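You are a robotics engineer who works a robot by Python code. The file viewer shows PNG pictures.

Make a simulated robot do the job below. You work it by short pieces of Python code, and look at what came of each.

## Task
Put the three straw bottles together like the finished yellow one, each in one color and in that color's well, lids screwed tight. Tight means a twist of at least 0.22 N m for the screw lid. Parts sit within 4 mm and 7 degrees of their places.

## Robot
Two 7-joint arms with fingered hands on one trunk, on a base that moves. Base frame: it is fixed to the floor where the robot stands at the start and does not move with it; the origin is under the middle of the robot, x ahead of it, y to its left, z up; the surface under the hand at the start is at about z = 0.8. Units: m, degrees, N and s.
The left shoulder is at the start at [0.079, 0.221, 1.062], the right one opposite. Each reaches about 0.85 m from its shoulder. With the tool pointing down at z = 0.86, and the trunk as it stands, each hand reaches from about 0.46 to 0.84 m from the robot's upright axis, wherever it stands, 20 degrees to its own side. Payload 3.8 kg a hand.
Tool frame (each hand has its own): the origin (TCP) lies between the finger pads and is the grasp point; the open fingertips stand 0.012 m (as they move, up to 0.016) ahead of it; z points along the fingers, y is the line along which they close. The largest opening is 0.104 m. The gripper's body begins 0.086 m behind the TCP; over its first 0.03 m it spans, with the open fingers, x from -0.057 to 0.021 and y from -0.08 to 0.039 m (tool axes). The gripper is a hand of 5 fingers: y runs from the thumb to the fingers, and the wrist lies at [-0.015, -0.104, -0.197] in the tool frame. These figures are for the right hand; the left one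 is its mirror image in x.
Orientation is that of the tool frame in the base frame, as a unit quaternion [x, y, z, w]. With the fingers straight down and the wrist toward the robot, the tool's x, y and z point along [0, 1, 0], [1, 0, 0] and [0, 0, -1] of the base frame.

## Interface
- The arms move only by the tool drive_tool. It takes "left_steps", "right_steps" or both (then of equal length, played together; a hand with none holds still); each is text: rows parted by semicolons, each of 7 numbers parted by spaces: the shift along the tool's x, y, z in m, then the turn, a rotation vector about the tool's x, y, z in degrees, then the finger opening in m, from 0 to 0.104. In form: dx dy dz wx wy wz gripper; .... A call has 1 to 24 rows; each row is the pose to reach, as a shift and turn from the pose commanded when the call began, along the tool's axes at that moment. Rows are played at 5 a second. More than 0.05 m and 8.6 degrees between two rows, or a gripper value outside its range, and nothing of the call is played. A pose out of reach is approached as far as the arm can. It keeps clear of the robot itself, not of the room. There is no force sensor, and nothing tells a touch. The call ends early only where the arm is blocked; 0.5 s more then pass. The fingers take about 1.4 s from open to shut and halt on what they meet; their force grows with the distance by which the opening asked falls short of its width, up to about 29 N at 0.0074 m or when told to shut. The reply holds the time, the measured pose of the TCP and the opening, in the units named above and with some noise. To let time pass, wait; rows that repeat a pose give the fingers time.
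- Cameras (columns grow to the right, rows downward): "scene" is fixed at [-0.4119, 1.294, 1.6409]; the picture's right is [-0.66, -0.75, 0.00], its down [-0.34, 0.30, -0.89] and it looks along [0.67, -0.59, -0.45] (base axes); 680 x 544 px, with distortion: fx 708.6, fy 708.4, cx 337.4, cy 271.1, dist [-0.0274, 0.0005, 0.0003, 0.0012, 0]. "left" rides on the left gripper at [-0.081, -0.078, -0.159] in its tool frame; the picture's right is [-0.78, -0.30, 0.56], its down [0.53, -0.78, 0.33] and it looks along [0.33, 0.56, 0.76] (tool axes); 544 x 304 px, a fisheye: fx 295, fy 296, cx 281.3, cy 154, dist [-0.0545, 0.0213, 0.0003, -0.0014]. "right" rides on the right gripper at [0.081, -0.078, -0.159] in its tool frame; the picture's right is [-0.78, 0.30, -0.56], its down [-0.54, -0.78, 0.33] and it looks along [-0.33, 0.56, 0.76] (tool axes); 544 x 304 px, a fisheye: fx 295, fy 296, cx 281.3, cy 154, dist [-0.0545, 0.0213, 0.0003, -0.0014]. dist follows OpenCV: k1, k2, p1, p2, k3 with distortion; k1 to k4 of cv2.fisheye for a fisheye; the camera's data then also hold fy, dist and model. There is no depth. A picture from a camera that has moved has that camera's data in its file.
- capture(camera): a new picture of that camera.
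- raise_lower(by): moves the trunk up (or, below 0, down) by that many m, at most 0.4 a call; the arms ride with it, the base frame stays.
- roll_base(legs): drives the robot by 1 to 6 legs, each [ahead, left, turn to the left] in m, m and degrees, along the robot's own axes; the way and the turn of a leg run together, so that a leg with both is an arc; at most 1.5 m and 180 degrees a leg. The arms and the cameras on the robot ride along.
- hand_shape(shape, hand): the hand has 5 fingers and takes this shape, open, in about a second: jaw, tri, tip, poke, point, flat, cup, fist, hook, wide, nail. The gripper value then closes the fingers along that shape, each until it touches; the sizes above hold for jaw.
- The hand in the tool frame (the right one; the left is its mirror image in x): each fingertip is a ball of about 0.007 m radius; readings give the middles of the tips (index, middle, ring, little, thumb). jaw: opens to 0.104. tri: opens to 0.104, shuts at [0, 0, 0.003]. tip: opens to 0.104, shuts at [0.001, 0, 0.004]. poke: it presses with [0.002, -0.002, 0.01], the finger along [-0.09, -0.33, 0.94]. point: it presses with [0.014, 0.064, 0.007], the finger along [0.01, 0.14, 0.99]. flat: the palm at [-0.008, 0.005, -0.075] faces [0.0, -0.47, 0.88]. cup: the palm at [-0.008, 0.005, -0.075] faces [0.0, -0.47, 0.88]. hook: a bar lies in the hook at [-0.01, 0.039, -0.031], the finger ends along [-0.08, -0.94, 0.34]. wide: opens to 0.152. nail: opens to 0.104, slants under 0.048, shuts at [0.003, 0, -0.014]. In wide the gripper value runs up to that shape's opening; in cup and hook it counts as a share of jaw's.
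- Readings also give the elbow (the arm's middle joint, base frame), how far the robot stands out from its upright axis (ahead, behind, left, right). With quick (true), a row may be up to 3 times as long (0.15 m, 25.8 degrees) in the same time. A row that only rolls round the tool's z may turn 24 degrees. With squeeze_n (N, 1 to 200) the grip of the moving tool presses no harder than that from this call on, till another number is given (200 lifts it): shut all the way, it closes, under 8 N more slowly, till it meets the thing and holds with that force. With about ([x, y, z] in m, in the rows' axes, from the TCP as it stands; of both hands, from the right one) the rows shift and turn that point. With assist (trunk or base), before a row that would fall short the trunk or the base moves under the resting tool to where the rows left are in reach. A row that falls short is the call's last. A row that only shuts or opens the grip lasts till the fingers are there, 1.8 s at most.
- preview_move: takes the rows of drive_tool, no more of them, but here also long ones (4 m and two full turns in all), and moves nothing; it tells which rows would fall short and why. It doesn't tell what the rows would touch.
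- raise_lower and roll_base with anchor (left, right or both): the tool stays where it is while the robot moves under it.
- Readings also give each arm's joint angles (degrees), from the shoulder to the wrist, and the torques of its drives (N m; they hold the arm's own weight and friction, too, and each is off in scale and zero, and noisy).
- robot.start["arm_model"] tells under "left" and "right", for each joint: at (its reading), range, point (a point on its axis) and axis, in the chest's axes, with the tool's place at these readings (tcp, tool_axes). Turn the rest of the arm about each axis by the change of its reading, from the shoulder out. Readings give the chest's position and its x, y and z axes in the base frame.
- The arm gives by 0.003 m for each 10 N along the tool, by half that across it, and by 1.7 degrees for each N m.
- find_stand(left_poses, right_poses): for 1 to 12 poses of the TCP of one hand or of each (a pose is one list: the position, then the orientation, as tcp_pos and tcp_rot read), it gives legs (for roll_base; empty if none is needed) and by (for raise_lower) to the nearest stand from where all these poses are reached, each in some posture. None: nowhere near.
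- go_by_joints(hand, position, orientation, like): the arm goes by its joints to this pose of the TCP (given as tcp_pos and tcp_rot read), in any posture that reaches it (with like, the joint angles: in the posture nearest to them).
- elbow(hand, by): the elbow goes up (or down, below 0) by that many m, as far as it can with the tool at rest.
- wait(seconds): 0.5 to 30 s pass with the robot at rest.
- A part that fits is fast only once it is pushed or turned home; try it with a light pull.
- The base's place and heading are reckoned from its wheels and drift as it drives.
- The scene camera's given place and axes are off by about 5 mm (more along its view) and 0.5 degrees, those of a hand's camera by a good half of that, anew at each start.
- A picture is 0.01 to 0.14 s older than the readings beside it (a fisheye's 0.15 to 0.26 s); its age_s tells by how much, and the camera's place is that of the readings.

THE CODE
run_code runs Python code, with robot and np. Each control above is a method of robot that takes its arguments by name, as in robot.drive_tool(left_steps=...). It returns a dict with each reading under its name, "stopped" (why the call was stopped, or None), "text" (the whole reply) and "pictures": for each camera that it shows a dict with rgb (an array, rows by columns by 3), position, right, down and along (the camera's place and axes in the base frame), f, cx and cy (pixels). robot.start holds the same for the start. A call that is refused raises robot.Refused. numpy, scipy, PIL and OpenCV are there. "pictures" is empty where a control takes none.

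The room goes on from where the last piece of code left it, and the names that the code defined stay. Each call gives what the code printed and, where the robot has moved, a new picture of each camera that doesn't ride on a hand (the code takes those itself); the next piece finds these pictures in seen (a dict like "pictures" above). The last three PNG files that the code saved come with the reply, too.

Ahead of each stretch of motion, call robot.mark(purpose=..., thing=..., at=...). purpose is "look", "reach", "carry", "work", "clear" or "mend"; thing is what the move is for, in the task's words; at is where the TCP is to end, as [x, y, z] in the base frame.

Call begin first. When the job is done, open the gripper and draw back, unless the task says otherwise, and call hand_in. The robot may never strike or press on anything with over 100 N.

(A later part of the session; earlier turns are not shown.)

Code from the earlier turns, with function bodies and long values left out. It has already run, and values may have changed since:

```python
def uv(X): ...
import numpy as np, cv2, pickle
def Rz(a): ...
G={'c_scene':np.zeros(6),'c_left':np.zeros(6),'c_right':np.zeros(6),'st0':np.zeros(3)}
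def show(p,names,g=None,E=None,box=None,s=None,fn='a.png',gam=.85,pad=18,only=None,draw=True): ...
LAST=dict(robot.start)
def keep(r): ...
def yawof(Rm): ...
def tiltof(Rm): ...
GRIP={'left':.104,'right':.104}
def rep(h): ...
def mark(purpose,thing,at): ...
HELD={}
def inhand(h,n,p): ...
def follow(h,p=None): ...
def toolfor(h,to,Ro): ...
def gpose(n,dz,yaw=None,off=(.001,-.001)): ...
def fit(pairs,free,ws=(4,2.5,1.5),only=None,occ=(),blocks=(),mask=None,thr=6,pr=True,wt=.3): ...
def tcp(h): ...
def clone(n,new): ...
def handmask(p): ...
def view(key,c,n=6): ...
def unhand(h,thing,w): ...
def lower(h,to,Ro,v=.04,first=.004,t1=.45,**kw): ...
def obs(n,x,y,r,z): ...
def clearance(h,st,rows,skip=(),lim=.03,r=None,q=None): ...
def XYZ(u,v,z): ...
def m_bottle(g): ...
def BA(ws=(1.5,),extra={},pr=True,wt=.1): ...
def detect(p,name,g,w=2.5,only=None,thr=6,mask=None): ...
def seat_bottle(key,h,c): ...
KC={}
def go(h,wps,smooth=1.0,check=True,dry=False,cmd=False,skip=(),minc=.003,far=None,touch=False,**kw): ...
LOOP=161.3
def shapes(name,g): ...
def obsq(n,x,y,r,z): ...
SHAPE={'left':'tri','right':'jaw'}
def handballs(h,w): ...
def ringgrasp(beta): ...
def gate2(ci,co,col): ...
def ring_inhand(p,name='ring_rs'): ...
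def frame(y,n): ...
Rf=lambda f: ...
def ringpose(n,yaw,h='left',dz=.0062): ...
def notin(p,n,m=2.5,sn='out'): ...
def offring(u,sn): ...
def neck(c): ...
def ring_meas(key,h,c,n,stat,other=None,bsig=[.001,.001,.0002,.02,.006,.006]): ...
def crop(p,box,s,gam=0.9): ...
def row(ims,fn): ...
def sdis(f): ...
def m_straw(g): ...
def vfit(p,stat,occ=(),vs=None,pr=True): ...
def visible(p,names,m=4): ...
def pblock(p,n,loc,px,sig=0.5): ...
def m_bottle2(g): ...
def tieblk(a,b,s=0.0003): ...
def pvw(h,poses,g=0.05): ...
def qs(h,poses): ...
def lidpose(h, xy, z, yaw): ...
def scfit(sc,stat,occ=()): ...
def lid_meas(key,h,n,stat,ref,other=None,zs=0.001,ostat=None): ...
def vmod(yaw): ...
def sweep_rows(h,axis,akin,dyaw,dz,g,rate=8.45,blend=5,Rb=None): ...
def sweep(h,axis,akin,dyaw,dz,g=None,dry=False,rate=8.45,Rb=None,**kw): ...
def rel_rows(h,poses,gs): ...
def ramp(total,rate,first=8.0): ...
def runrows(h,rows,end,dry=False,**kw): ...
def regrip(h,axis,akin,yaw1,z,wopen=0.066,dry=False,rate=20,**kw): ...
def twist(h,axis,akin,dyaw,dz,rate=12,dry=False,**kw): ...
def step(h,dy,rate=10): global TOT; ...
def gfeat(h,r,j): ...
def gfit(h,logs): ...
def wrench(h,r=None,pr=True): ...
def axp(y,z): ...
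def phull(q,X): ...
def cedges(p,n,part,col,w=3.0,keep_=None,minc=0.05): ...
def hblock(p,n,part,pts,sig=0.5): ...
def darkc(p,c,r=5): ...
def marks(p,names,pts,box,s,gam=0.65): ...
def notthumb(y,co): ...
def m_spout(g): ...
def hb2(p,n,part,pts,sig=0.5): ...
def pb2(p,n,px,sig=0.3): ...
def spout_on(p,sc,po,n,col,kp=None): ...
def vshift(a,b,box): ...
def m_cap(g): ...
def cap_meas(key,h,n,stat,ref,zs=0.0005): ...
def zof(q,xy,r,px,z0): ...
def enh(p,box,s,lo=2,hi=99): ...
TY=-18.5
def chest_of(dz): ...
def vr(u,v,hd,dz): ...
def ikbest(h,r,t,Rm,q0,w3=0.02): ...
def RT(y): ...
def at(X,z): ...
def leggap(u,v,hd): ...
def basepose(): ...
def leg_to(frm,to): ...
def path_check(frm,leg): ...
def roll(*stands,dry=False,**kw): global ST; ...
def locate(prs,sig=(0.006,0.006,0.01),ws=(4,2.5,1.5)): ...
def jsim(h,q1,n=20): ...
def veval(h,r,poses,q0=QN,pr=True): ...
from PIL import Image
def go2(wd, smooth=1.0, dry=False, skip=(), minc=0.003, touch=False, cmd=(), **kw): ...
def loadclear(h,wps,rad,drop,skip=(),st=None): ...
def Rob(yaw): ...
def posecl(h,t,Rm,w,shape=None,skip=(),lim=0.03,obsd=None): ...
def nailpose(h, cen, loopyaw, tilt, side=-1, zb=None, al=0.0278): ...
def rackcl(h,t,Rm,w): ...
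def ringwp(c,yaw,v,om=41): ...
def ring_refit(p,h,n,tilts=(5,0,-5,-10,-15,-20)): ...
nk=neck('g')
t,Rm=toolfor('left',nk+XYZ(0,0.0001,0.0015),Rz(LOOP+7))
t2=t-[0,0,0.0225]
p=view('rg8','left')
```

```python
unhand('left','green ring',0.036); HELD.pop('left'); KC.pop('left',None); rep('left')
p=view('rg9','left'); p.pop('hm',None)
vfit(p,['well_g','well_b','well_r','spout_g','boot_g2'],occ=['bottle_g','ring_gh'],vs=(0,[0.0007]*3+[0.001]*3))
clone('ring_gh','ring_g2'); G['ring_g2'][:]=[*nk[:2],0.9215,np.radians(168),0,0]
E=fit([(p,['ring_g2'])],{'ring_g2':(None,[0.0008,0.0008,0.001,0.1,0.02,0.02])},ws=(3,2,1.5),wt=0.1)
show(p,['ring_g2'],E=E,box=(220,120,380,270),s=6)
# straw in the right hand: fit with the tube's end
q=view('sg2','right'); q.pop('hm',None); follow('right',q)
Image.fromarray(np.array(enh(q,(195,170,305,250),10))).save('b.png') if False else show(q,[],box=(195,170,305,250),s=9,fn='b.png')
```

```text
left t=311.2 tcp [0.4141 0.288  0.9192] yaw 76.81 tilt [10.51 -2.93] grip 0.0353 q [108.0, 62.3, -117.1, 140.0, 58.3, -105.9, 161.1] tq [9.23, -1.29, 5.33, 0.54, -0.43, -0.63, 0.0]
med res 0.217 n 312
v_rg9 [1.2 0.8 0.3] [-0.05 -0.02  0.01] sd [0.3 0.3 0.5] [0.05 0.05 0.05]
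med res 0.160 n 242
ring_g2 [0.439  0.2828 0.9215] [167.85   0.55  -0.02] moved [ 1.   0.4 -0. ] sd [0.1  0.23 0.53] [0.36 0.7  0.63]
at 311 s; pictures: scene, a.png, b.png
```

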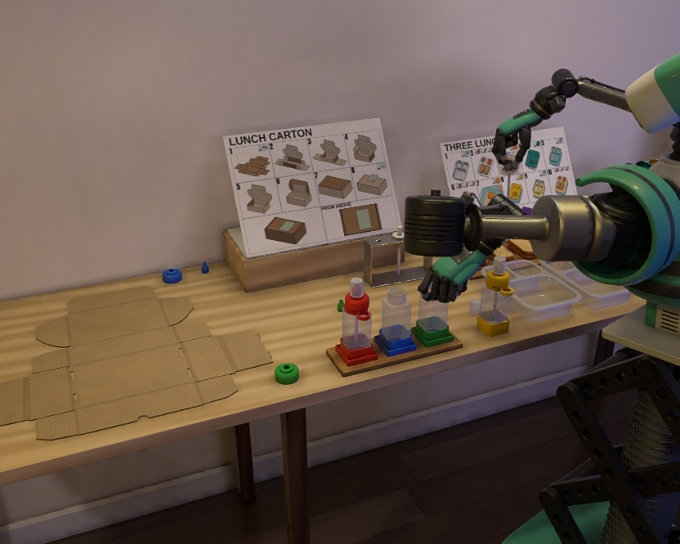

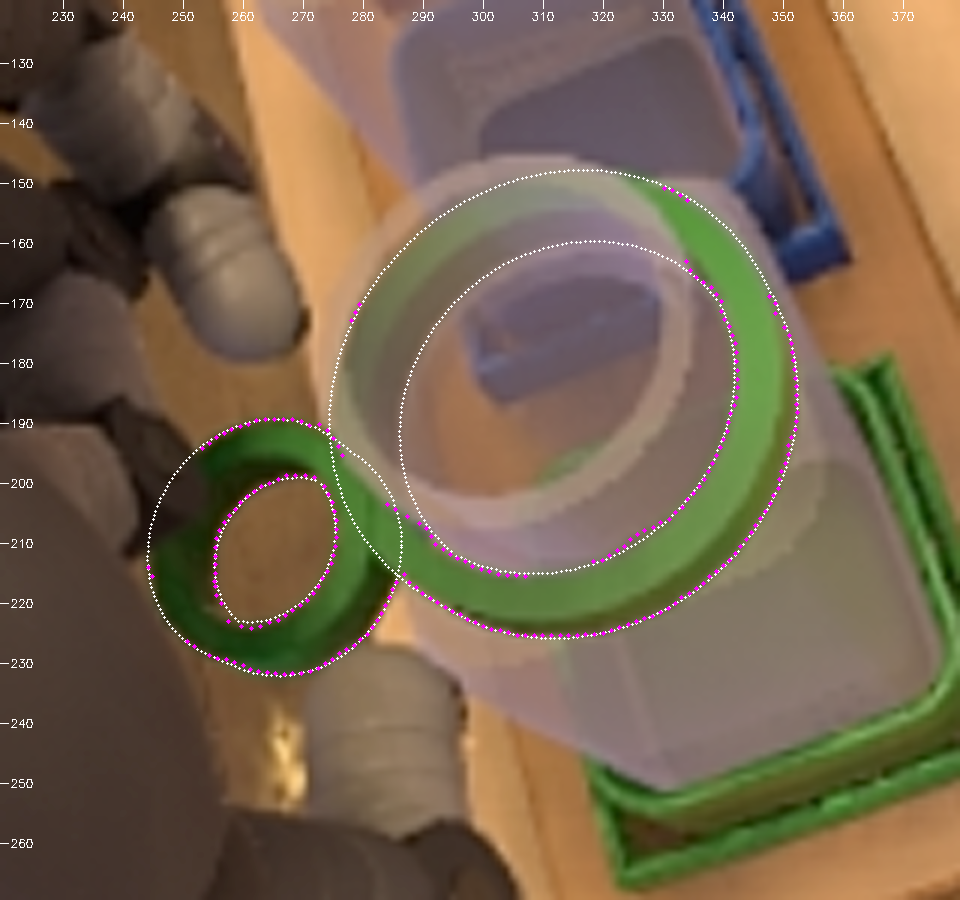

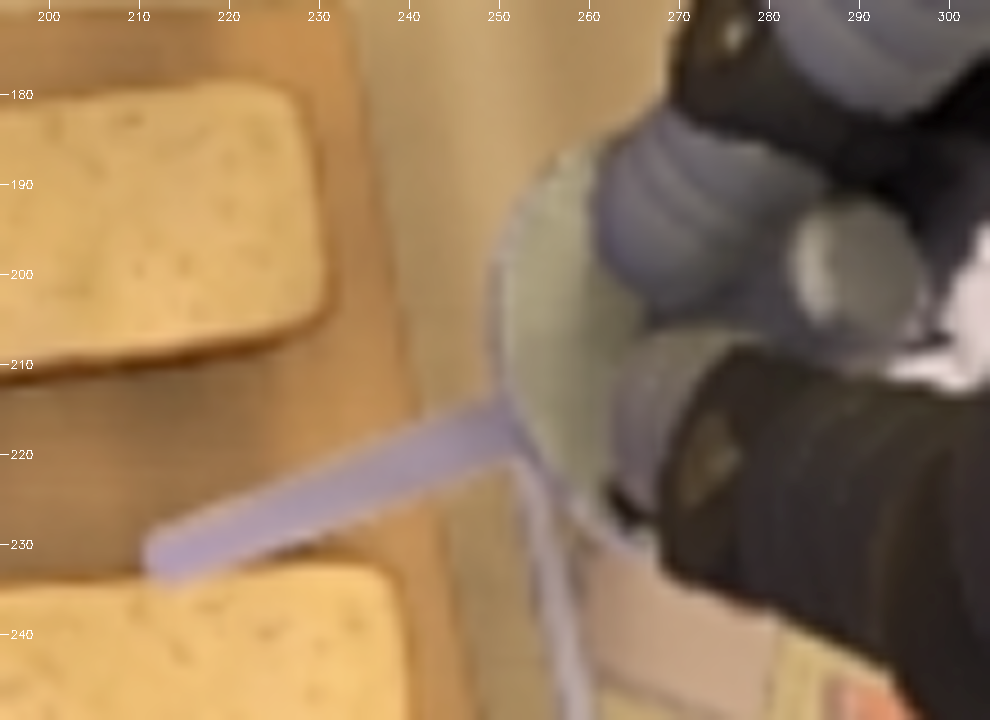

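```python
def straw_fit(q,h,n,end,top,pr=True):
    follow(h,q)
    bl=[pblock(q,n,(0,0,-0.113),end,0.7),pblock(q,n,(0,0,0.0215),top,0.7)]
    G[n]=G[n].copy()
    E=fit([(q,[n])],{n:(None,[0.002,0.002,0.0004,0,0.06,0.06])},only={'straw':['disk','tube']},blocks=bl,ws=(2.5,2,1.5),wt=0.05,pr=pr,
          mask=(lambda u,sn=None:(u[:,0]<262)) if h=='right' else (lambda u,sn=None:(u[:,0]>300)))
    inhand(h,n,q); return E
E=straw_fit(q,'right','straw_gh',(214,231.2),(289.8,199))
show(q,['straw_gh'],E=E,box=(195,170,305,250),s=9,fn='b.png')
obs('ring_g_loop',*(nk[:2]+0.035*np.array([np.cos(np.radians(168)),np.sin(np.radians(168))])),0.014,0.929); obs('ring_g_band',*nk[:2],0.025,0.929)
p0,R0_=tcp('left')
tl_,Rl_=gpose('lid_g',0.013,yaw=TY+55,off=(0.0004,-0.002))
wl=[(p0+[0,0,0.05],None,None,0.1),(XYZ(0.37,0.44,1.025),RT(85),None,0.16),(XYZ(0.40,0.58,1.035),RT(68),0.06,0.2),(XYZ(0.345,0.72,0.98),Rl_,0.068,0.2),(tl_+[0,0,0.05],Rl_,0.068,0.18)]
yS=np.degrees(G['straw_gh'][3])+22
th,Rh=toolfor('right',at(nk,nk[2]+0.113+0.012),Rz(yS)); print(th,yawof(Rh),tiltof(Rh))
p1,R1_=tcp('right')
wr=[(XYZ(0.52,0.13,1.088),None,None,0.04),(XYZ(0.42,0.30,1.092),Rh,None,0.16),(th+[0,0,0.006],Rh,None,0.14),(th,Rh,None,0.03)]
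go2({'left':wl,'right':wr},dry=True,skip=('ring_g','bottle_g'))
```

```text
med res 0.313 n 93
straw_gh [ 0.5557 -0.1106  1.0723] [ 4.64 -1.99  2.1 ] moved [0.2 0.4 0. ] sd [0.4  0.26 0.39] [0.   0.23 0.36]
in hand straw_gh [-0.0018  0.0014  0.0138] yaw -31.72 axis [0.44 2.66]
[0.4355 0.2816 1.0829] 58.30969409129449 [1.0253 2.4965]
   clear: {'bottle_b_neck': (24, 'finger', 0)} elbow end [0.148 0.551 1.171] q [ 105.   88. -119.   92.   55.  -47.   62.] ikerr 0.0000
left 19 rows: every row is in reach
   clear: {} elbow end [ 0.356 -0.15   1.197] q [ 98.  -4. -76.  88.  72. -69.  32.] ikerr 0.0004
right 24 rows: every row is in reach
tcp-tcp distance [0.45 0.44 0.43 0.42 0.4  0.39 0.39 0.41 0.43 0.46 0.47 0.48 0.49 0.5  0.5  0.49 0.48 0.47 0.46 0.44 0.42 0.41 0.4  0.4 ]
at 311 s; pictures: scene, b.png
```

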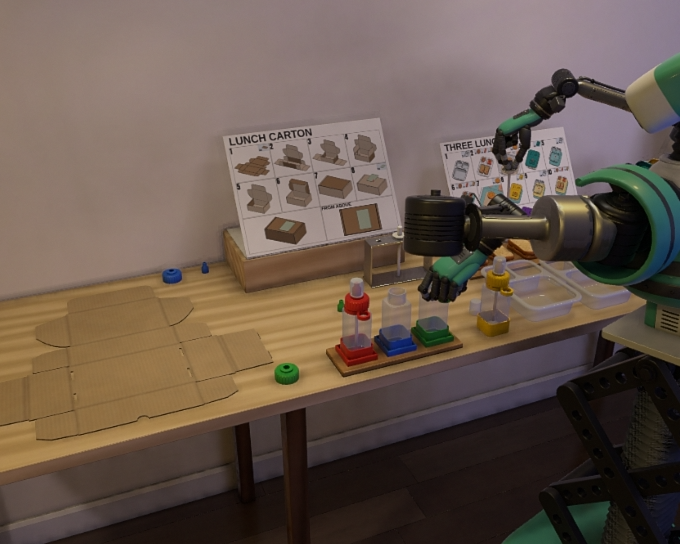

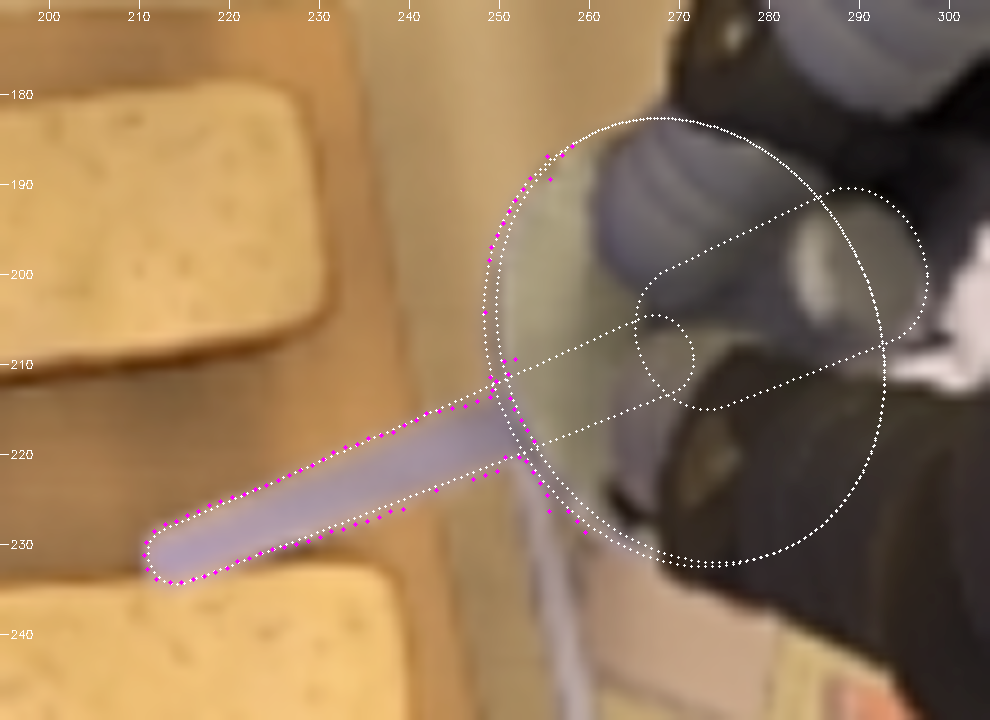

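```python
for y_ in (55,35,20,10,0):
    tl_,Rl_=gpose('lid_g',0.013,yaw=TY+y_,off=(0.0004,-0.002))
    print(y_,posecl('left',tl_,Rl_,0.104,'tri',skip=('lid_g',),lim=0.05))
tl_,Rl_=gpose('lid_g',0.013,yaw=TY+10,off=(0.0004,-0.002))
wl=[(p0+[0,0,0.05],None,None,0.1),(XYZ(0.37,0.44,1.025),RT(85),None,0.16),(XYZ(0.41,0.60,1.035),RT(55),0.06,0.2),(XYZ(0.35,0.73,0.97),RT(22),0.068,0.2),(tl_+[0,0,0.05],Rl_,0.068,0.18)]
go2({'left':wl,'right':wr},dry=True,skip=('ring_g','bottle_g'))
go('left',wl+[(tl_,Rl_,0.068,0.08)],dry=True,skip=('ring_g','bottle_g','lid_g'))
```

```text
55 {'bottle_r': (42, 'cam'), 'bottle_r_lid': (10, 'cam'), 'cap_rr': (8, 'cam')}
35 {'bottle_r': (42, 'cam'), 'bottle_r_lid': (10, 'cam'), 'bottle_r_loop': (37, 'cam'), 'cap_rr': (8, 'cam')}
20 {'bottle_r_lid': (30, 'cam'), 'bottle_r_loop': (42, 'cam'), 'cap_rr': (33, 'cam')}
10 {'bottle_r_lid': (48, 'cam')}
0 {}
   clear: {'bottle_b_neck': (24, 'finger', 0)} elbow end [0.148 0.551 1.171] q [ 105.   88. -119.   78.  112.  -35.  -27.] ikerr 0.0002
left 19 rows: every row is in reach
   clear: {} elbow end [ 0.356 -0.15   1.197] q [ 98.  -4. -76.  88.  72. -69.  32.] ikerr 0.0004
right 24 rows: every row is in reach
tcp-tcp distance [0.45 0.44 0.43 0.41 0.4  0.39 0.39 0.41 0.44 0.46 0.48 0.48 0.49 0.5  0.5  0.49 0.48 0.47 0.45 0.44 0.42 0.4  0.4  0.4 ]
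   clear: {'bottle_b_neck': (24, 'finger', 0)} elbow end [0.169 0.545 1.165] q [  96.   83. -121.   73.  124.  -27.  -36.] ikerr 0.0001
23 rows: every row is in reach
at 311 s; pictures: scene
```

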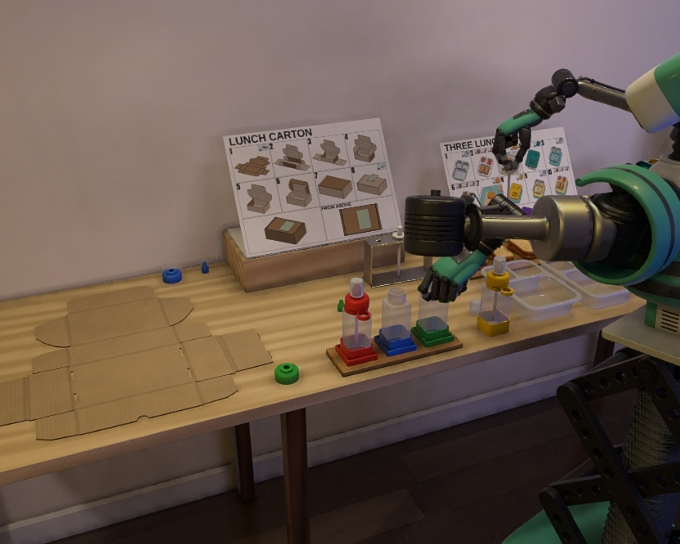

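```python
mark('carry','straw into the green bottle',at(nk,nk[2]+0.0165))
go2({'left':wl,'right':wr},skip=('ring_g','bottle_g'))
q=view('sg3','right'); q.pop('hm',None); follow('right',q)
show(q,['straw_gh','bottle_g','ring_g2','well_g','well_b','well_r','lid_r2'],box=(130,90,330,290),s=5)
p=view('lg1','left'); show(p,['lid_g','well_r'],box=(0,0,544,304),s=2.4,fn='b.png')
```

```text
clear: {'bottle_b_neck': (24, 'finger', 0)} elbow end [0.148 0.551 1.171] q [ 105.   88. -119.   78.  112.  -35.  -27.] ikerr 0.0002
   clear: {} elbow end [ 0.356 -0.15   1.197] q [ 98.  -4. -76.  88.  72. -69.  32.] ikerr 0.0004
tcp-tcp distance [0.45 0.44 0.43 0.41 0.4  0.39 0.39 0.41 0.44 0.46 0.48 0.48 0.49 0.5  0.5  0.49 0.48 0.47 0.45 0.44 0.42 0.4  0.4  0.4 ]
left t=316.5 tcp [0.5441 0.5972 0.8591] yaw -8.44 tilt [-0.18 -0.08] grip 0.0672 q [102.1, 87.2, -117.9, 77.2, 112.9, -34.4, -27.8] tq [8.92, -1.16, 7.41, -0.57, 0.11, 0.69, 0.02]
   actual-aim uvz mm [-0.2 -1.6 -4.1] elbow [0.1509, 0.5463, 1.1737]
right t=316.5 tcp [0.4341 0.2824 1.0821] yaw 58.25 tilt [1.08 2.35] grip 0.0031 q [106.1, -2.5, -84.0, 87.8, 79.1, -61.7, 34.3] tq [14.67, 1.83, 8.67, -1.26, -0.31, 0.73, 0.02]
   actual-aim uvz mm [-1.6  0.3 -0.8] elbow [0.3516, -0.1539, 1.2371]
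at 316 s; pictures: scene, a.png, b.png
```

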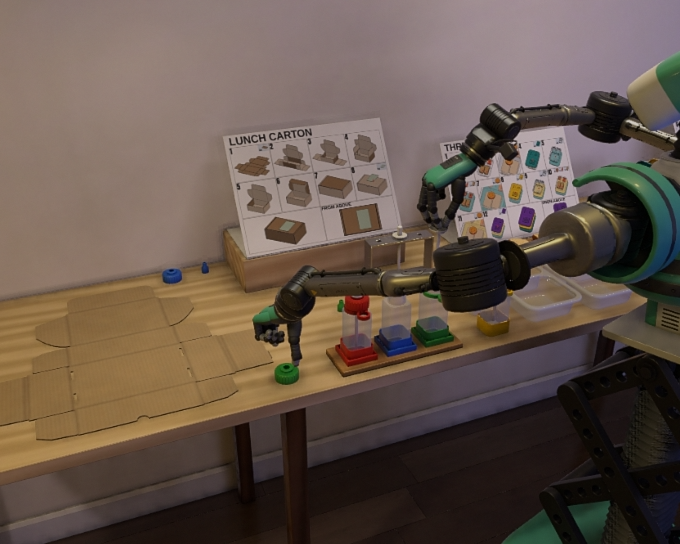

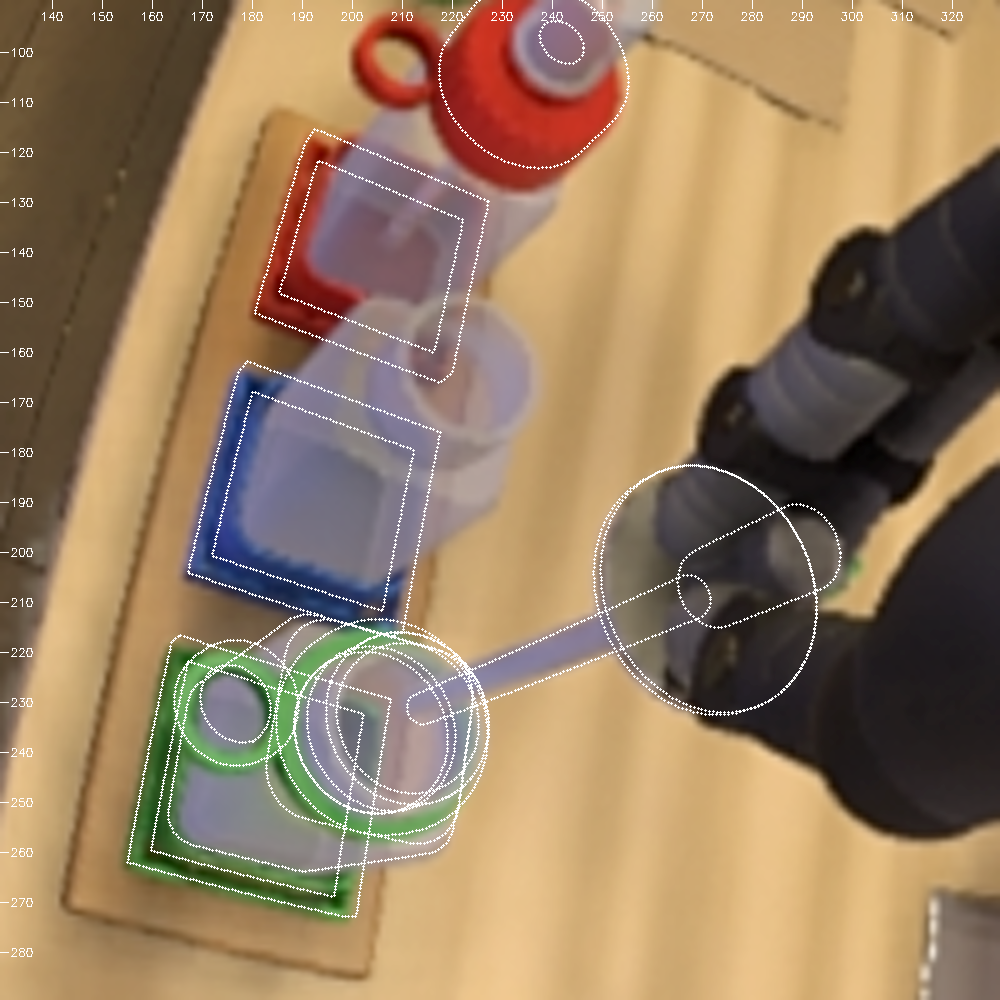

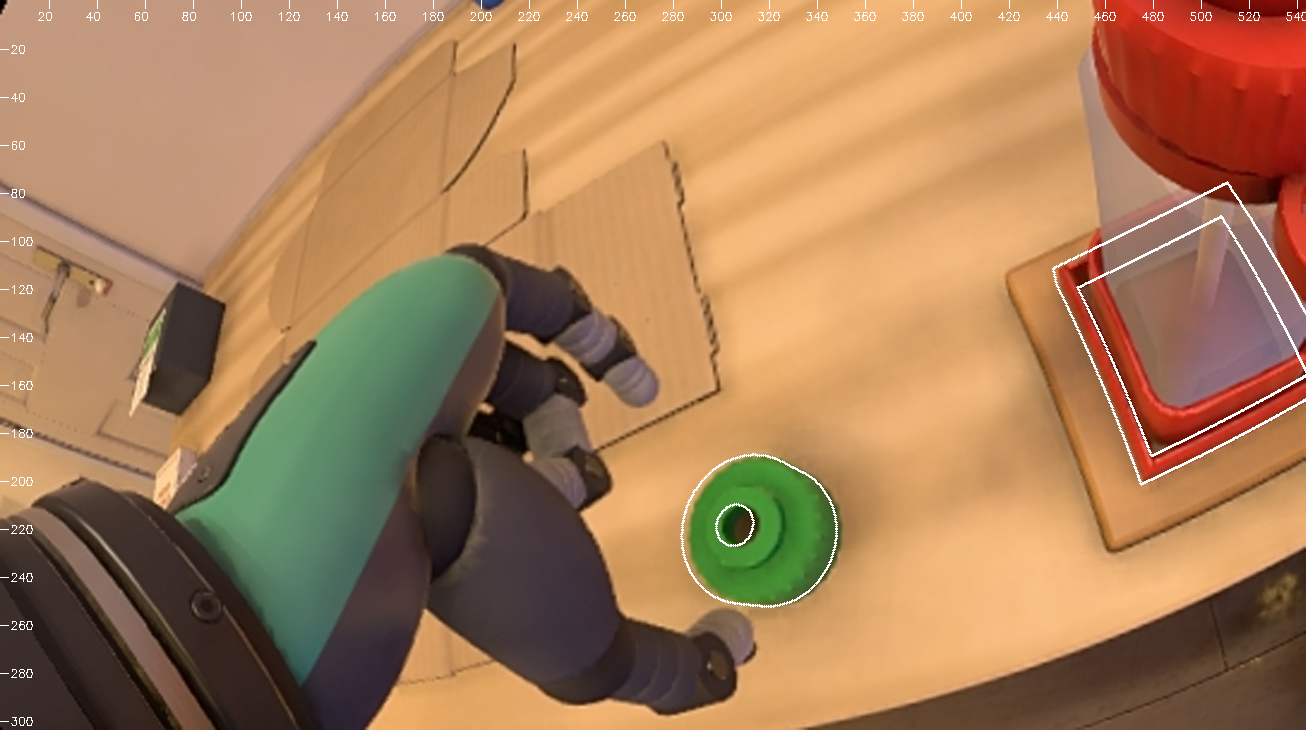

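```python
vfit(q,['well_g','well_b','well_r','ring_g2'],occ=['straw_gh'],vs=(0,[0.001]*3+[0.001]*3)); follow('right',q)
mark('reach','green lid',tl_)
r=keep(robot.hand_shape(shape='tri',hand='left')); SHAPE['left']='tri'; GRIP['left']=0.104; rep('left')
p=view('lg2','left')
E=fit([(p,['lid_g','well_r'])],{p['vk']:(0,[0.002,0.002,0.0005,0.002,0.002,0.002]),'lid_g':(None,[0.0007,0.0007,0,0,0,0])},ws=(4,2.5,1.5),wt=0.1)
tl_,Rl_=gpose('lid_g',0.013,yaw=TY+10,off=(0.0004,-0.002))
q=view('sg4','right'); q.pop('hm',None); vfit(q,['well_g','well_b','well_r','ring_g2'],occ=['straw_gh'],vs=(0,[0.001]*3+[0.001]*3))
E2=straw_fit(q,'right','straw_gh',(214.3,231.2),(289.8,199))
yS=np.degrees(G['straw_gh'][3])
th,Rh=toolfor('right',nk+[0,0,0.0105],Rz(yS)); p1,_=tcp('right')
wr=[(at(th,p1[2]-0.012),Rh,None,0.04),(th,Rh,None,0.09)]
wl=[(tl_+[0,0,0.028],Rl_,0.074,0.03),(tl_,Rl_,0.066,0.05)]
KC.pop('right',None)
go2({'left':wl,'right':wr},skip=('ring_g','bottle_g','lid_g'))
q=view('sg5','right'); q.pop('hm',None); vfit(q,['well_g','well_b','well_r'],occ=['straw_gh','bottle_g'],vs=(0,[0.001]*3+[0.001]*3)); follow('right',q)
show(q,['straw_gh','bottle_g','ring_g2'],box=(190,150,320,270),s=8)
p=view('lg3','left'); E=fit([(p,['lid_g'])],{p['vk']:(0,[0.002,0.002,0.0005,0.001,0.001,0.001])},ws=(4,2.5,1.5),wt=0.1); inhand('left','lid_g',p)
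show(p,['lid_g'],E=E,fn='b.png')
```

```text
med res 0.143 n 226
v_sg3 [1.6 1.5 0.8] [-0.04 -0.04 -0.  ] sd [0.5 0.4 0.9] [0.05 0.05 0.05]
left t=317.4 tcp [0.5443 0.5975 0.8597] yaw -8.40 tilt [-0.12 -0.08] grip 0.1015 q [102.1, 87.3, -117.8, 77.2, 112.9, -34.4, -27.8] tq [8.44, -1.55, 7.25, -0.78, 0.17, 0.71, 0.0]
med res 0.115 n 355
v_lg2 [0.3 0.8 0.5] [-0.    0.07  0.  ] sd [0.4 0.4 0.4] [0.1  0.11 0.1 ]
lid_g [0.5424 0.5989 0.8002] [0. 0. 0.] moved [-0.5 -0.4  0. ] sd [0.29 0.24 0.  ] [0. 0. 0.]
med res 0.134 n 226
v_sg4 [1.3 1.3 0.4] [-0.03 -0.03 -0.  ] sd [0.5 0.4 0.8] [0.05 0.05 0.05]
med res 0.483 n 97
straw_gh [0.4381 0.2846 1.0692] [26.63  0.22 -0.14] moved [0.1 0.2 0. ] sd [0.38 0.29 0.39] [0.   0.29 0.37]
in hand straw_gh [-0.0017  0.0016  0.0139] yaw -31.71 axis [0.34 2.35]
   clear: {} elbow end [0.17  0.544 1.166] q [  94.   83. -119.   72.  124.  -27.  -37.] ikerr 0.0001
   clear: {} elbow end [ 0.355 -0.158  1.158] q [ 91.  -2. -89.  90.  63. -57.  37.] ikerr 0.0002
tcp-tcp distance [0.4  0.4  0.4  0.39 0.39 0.38 0.38 0.37 0.37 0.37]
left t=319.7 tcp [0.5443 0.5956 0.8148] yaw -8.89 tilt [-0.04 -0.1 ] grip 0.0671 q [94.9, 83.1, -119.2, 73.0, 123.6, -27.6, -36.2] tq [9.37, 0.02, 6.53, -1.01, 0.18, 0.63, 0.03]
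   actual-aim uvz mm [ 0.8 -2.4  1.6] elbow [0.1694, 0.5436, 1.1661]
right t=319.7 tcp [0.4349 0.2794 0.9677] yaw 58.32 tilt [1.04 2.4 ] grip 0.0028 q [98.3, -1.6, -95.6, 90.9, 67.9, -51.4, 40.6] tq [14.07, -0.27, 8.81, -0.75, -0.47, 0.72, 0.1]
   actual-aim uvz mm [ 0.2 -2.1 -0.8] elbow [0.3549, -0.1583, 1.19]
med res 0.148 n 190
v_sg5 [0.  1.2 0.7] [-0.03 -0.   -0.01] sd [0.4 0.4 0.8] [0.05 0.05 0.05]
med res 0.156 n 154
v_lg3 [0.3 1.4 0.4] [-0.    0.01 -0.  ] sd [0.3 0.3 0.4] [0.06 0.06 0.06]
in hand lid_g [ 0.0014 -0.0025  0.015 ] yaw 8.89 axis [-0.09 -0.02]
at 320 s; pictures: scene, a.png, b.png
```

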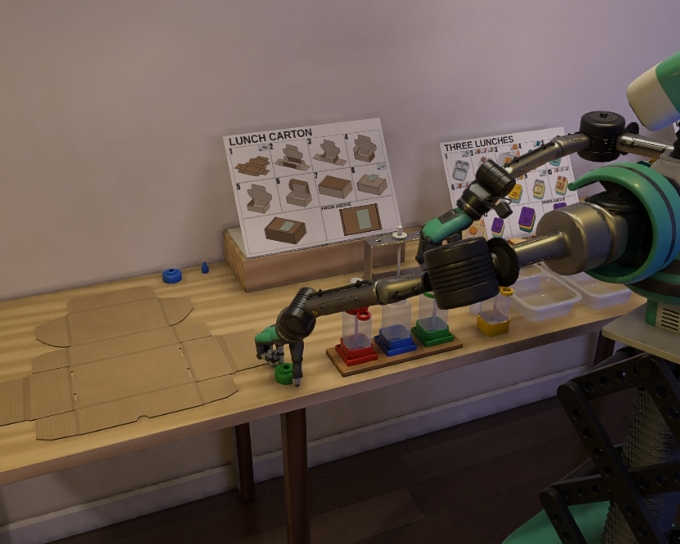

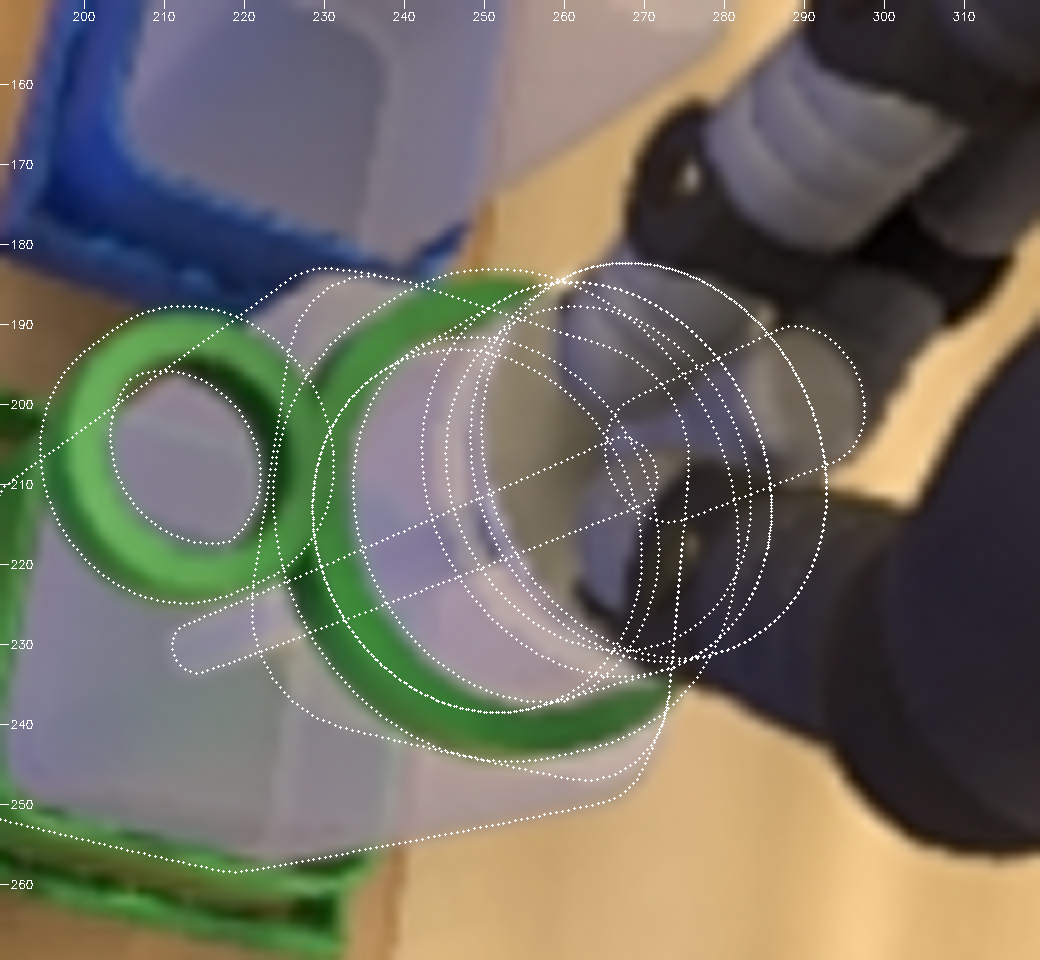

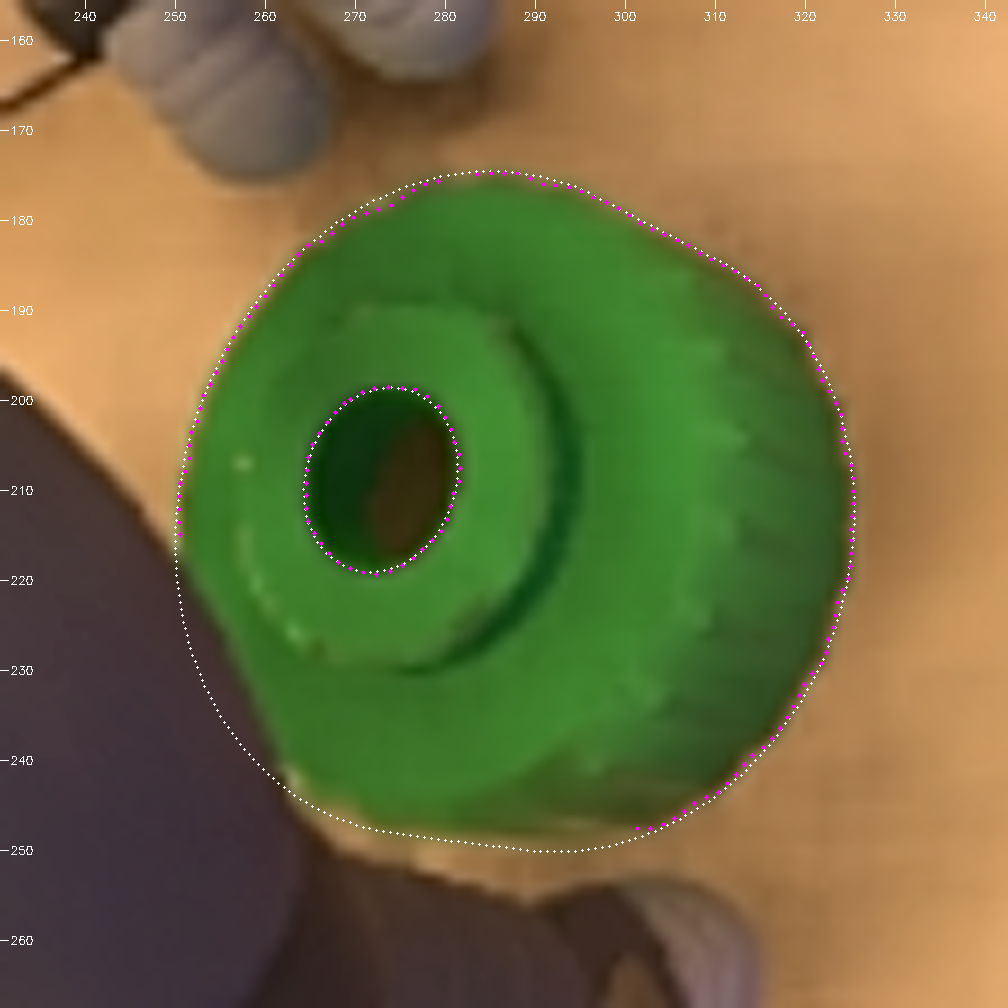

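```python
G0=G['bottle_g'].copy()
E=fit([(q,['bottle_g','ring_g2'])],{'bottle_g':(None,[0.0008,0.0008,0.0002,0.02,0.004,0.004]),'ring_g2':(None,[0.001,0.001,0.0003,0.05,0.005,0.005])},ws=(2.5,1.5),wt=0.1,thr=4,occ=['straw_gh'],mask=lambda u,sn=None:(u[:,0]<262)|(u[:,1]>236))
E+=straw_fit(q,'right','straw_gh',(214.3,231.2),(289.8,199))
nk=neck('g'); print('neck',nk,'straw-neck',uv(G['straw_gh'][:3]-nk)*1e3)
show(q,['straw_gh','bottle_g'],E=E,box=(190,160,310,270),s=9)
```

```text
med res 0.336 n 179
bottle_g [0.4386 0.2818 0.8156] [-17.86  -0.12  -0.11] moved [ 0.4 -0.3 -0. ] sd [0.43 0.34 0.2 ] [0.74 0.2  0.19]
ring_g2 [0.4386 0.2827 0.9214] [169.03   0.56  -0.02] moved [-0.4 -0.1 -0.1] sd [0.37 0.18 0.29] [1.74 0.29 0.29]
med res 0.556 n 80
straw_gh [0.4375 0.2818 0.9546] [26.65 -0.03 -0.1 ] moved [0.  0.1 0. ] sd [0.41 0.3  0.39] [0.   0.26 0.36]
in hand straw_gh [-0.0017  0.0016  0.0139] yaw -31.71 axis [0.49 2.58]
neck [0.4384 0.2821 0.9441] straw-neck [-0.7639 -0.5381 10.5066]
at 320 s; pictures: a.png
```

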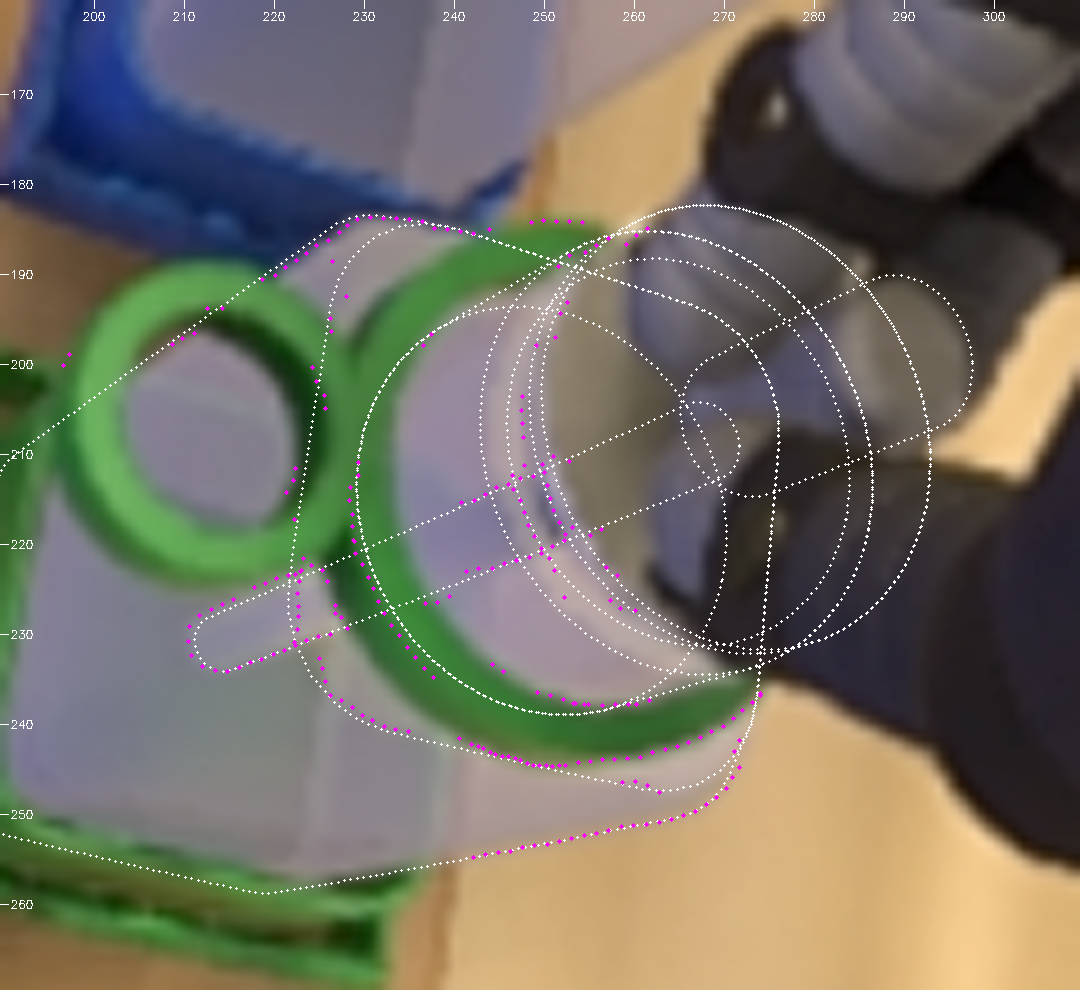

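```python
mark('carry','straw into the green bottle',at(nk,nk[2]+0.016))
tq0=np.array(LAST['right_joint torques'])
lower('right',nk+[0,0,-0.001],Rz(yS),v=0.02,first=0.002,touch=True,skip=('ring_g','bottle_g'))
print(np.array(LAST['right_joint torques'])-tq0)
q=view('sg6','right'); q.pop('hm',None); vfit(q,['well_g','well_b','well_r','ring_g2'],occ=['straw_gh','bottle_g'],vs=(0,[0.001]*3+[0.001]*3))
E=straw_fit(q,'right','straw_gh',(214.3,231.2),(289.8,199))
print('straw-neck',uv(G['straw_gh'][:3]-nk)*1e3)
show(q,['straw_gh'],E=E,box=(190,160,310,270),s=9)
```

```text
clear: {} elbow end [ 0.356 -0.158  1.184] q [ 97.  -2. -96.  90.  67. -51.  40.] ikerr 0.0004
right t=321.4 tcp [0.4356 0.28   0.9603] yaw 58.34 tilt [0.87 2.18] grip 0.0028 q [95.7, -1.7, -94.1, 90.4, 66.1, -53.0, 39.4] tq [11.81, -0.92, 5.98, -0.56, -0.02, 0.11, -0.01]
   actual-aim uvz mm [ 0.1 -1.1  3.4] deg [-0.29 -0.02  0.03] | actual-cmd [-0.2 -1.   3.7] [-0.1  -0.03  0.05] elbow [0.3587, -0.1593, 1.1733]
[-2.26 -0.65 -2.83  0.19  0.45 -0.61 -0.11]
med res 0.138 n 208
v_sg6 [ 0.3 -0.1 -0. ] [ 0.01 -0.01  0.  ] sd [0.4 0.4 0.7] [0.05 0.05 0.05]
med res 0.698 n 70
straw_gh [0.4387 0.281  0.9465] [26.66 -0.19  0.12] moved [ 0.2  0.1 -0. ] sd [0.51 0.34 0.4 ] [0.   0.28 0.39]
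in hand straw_gh [-0.0018  0.0018  0.0139] yaw -31.71 axis [0.39 2.53]
straw-neck [ 0.6258 -0.9523  2.3407]
at 321 s; pictures: scene, a.png
```

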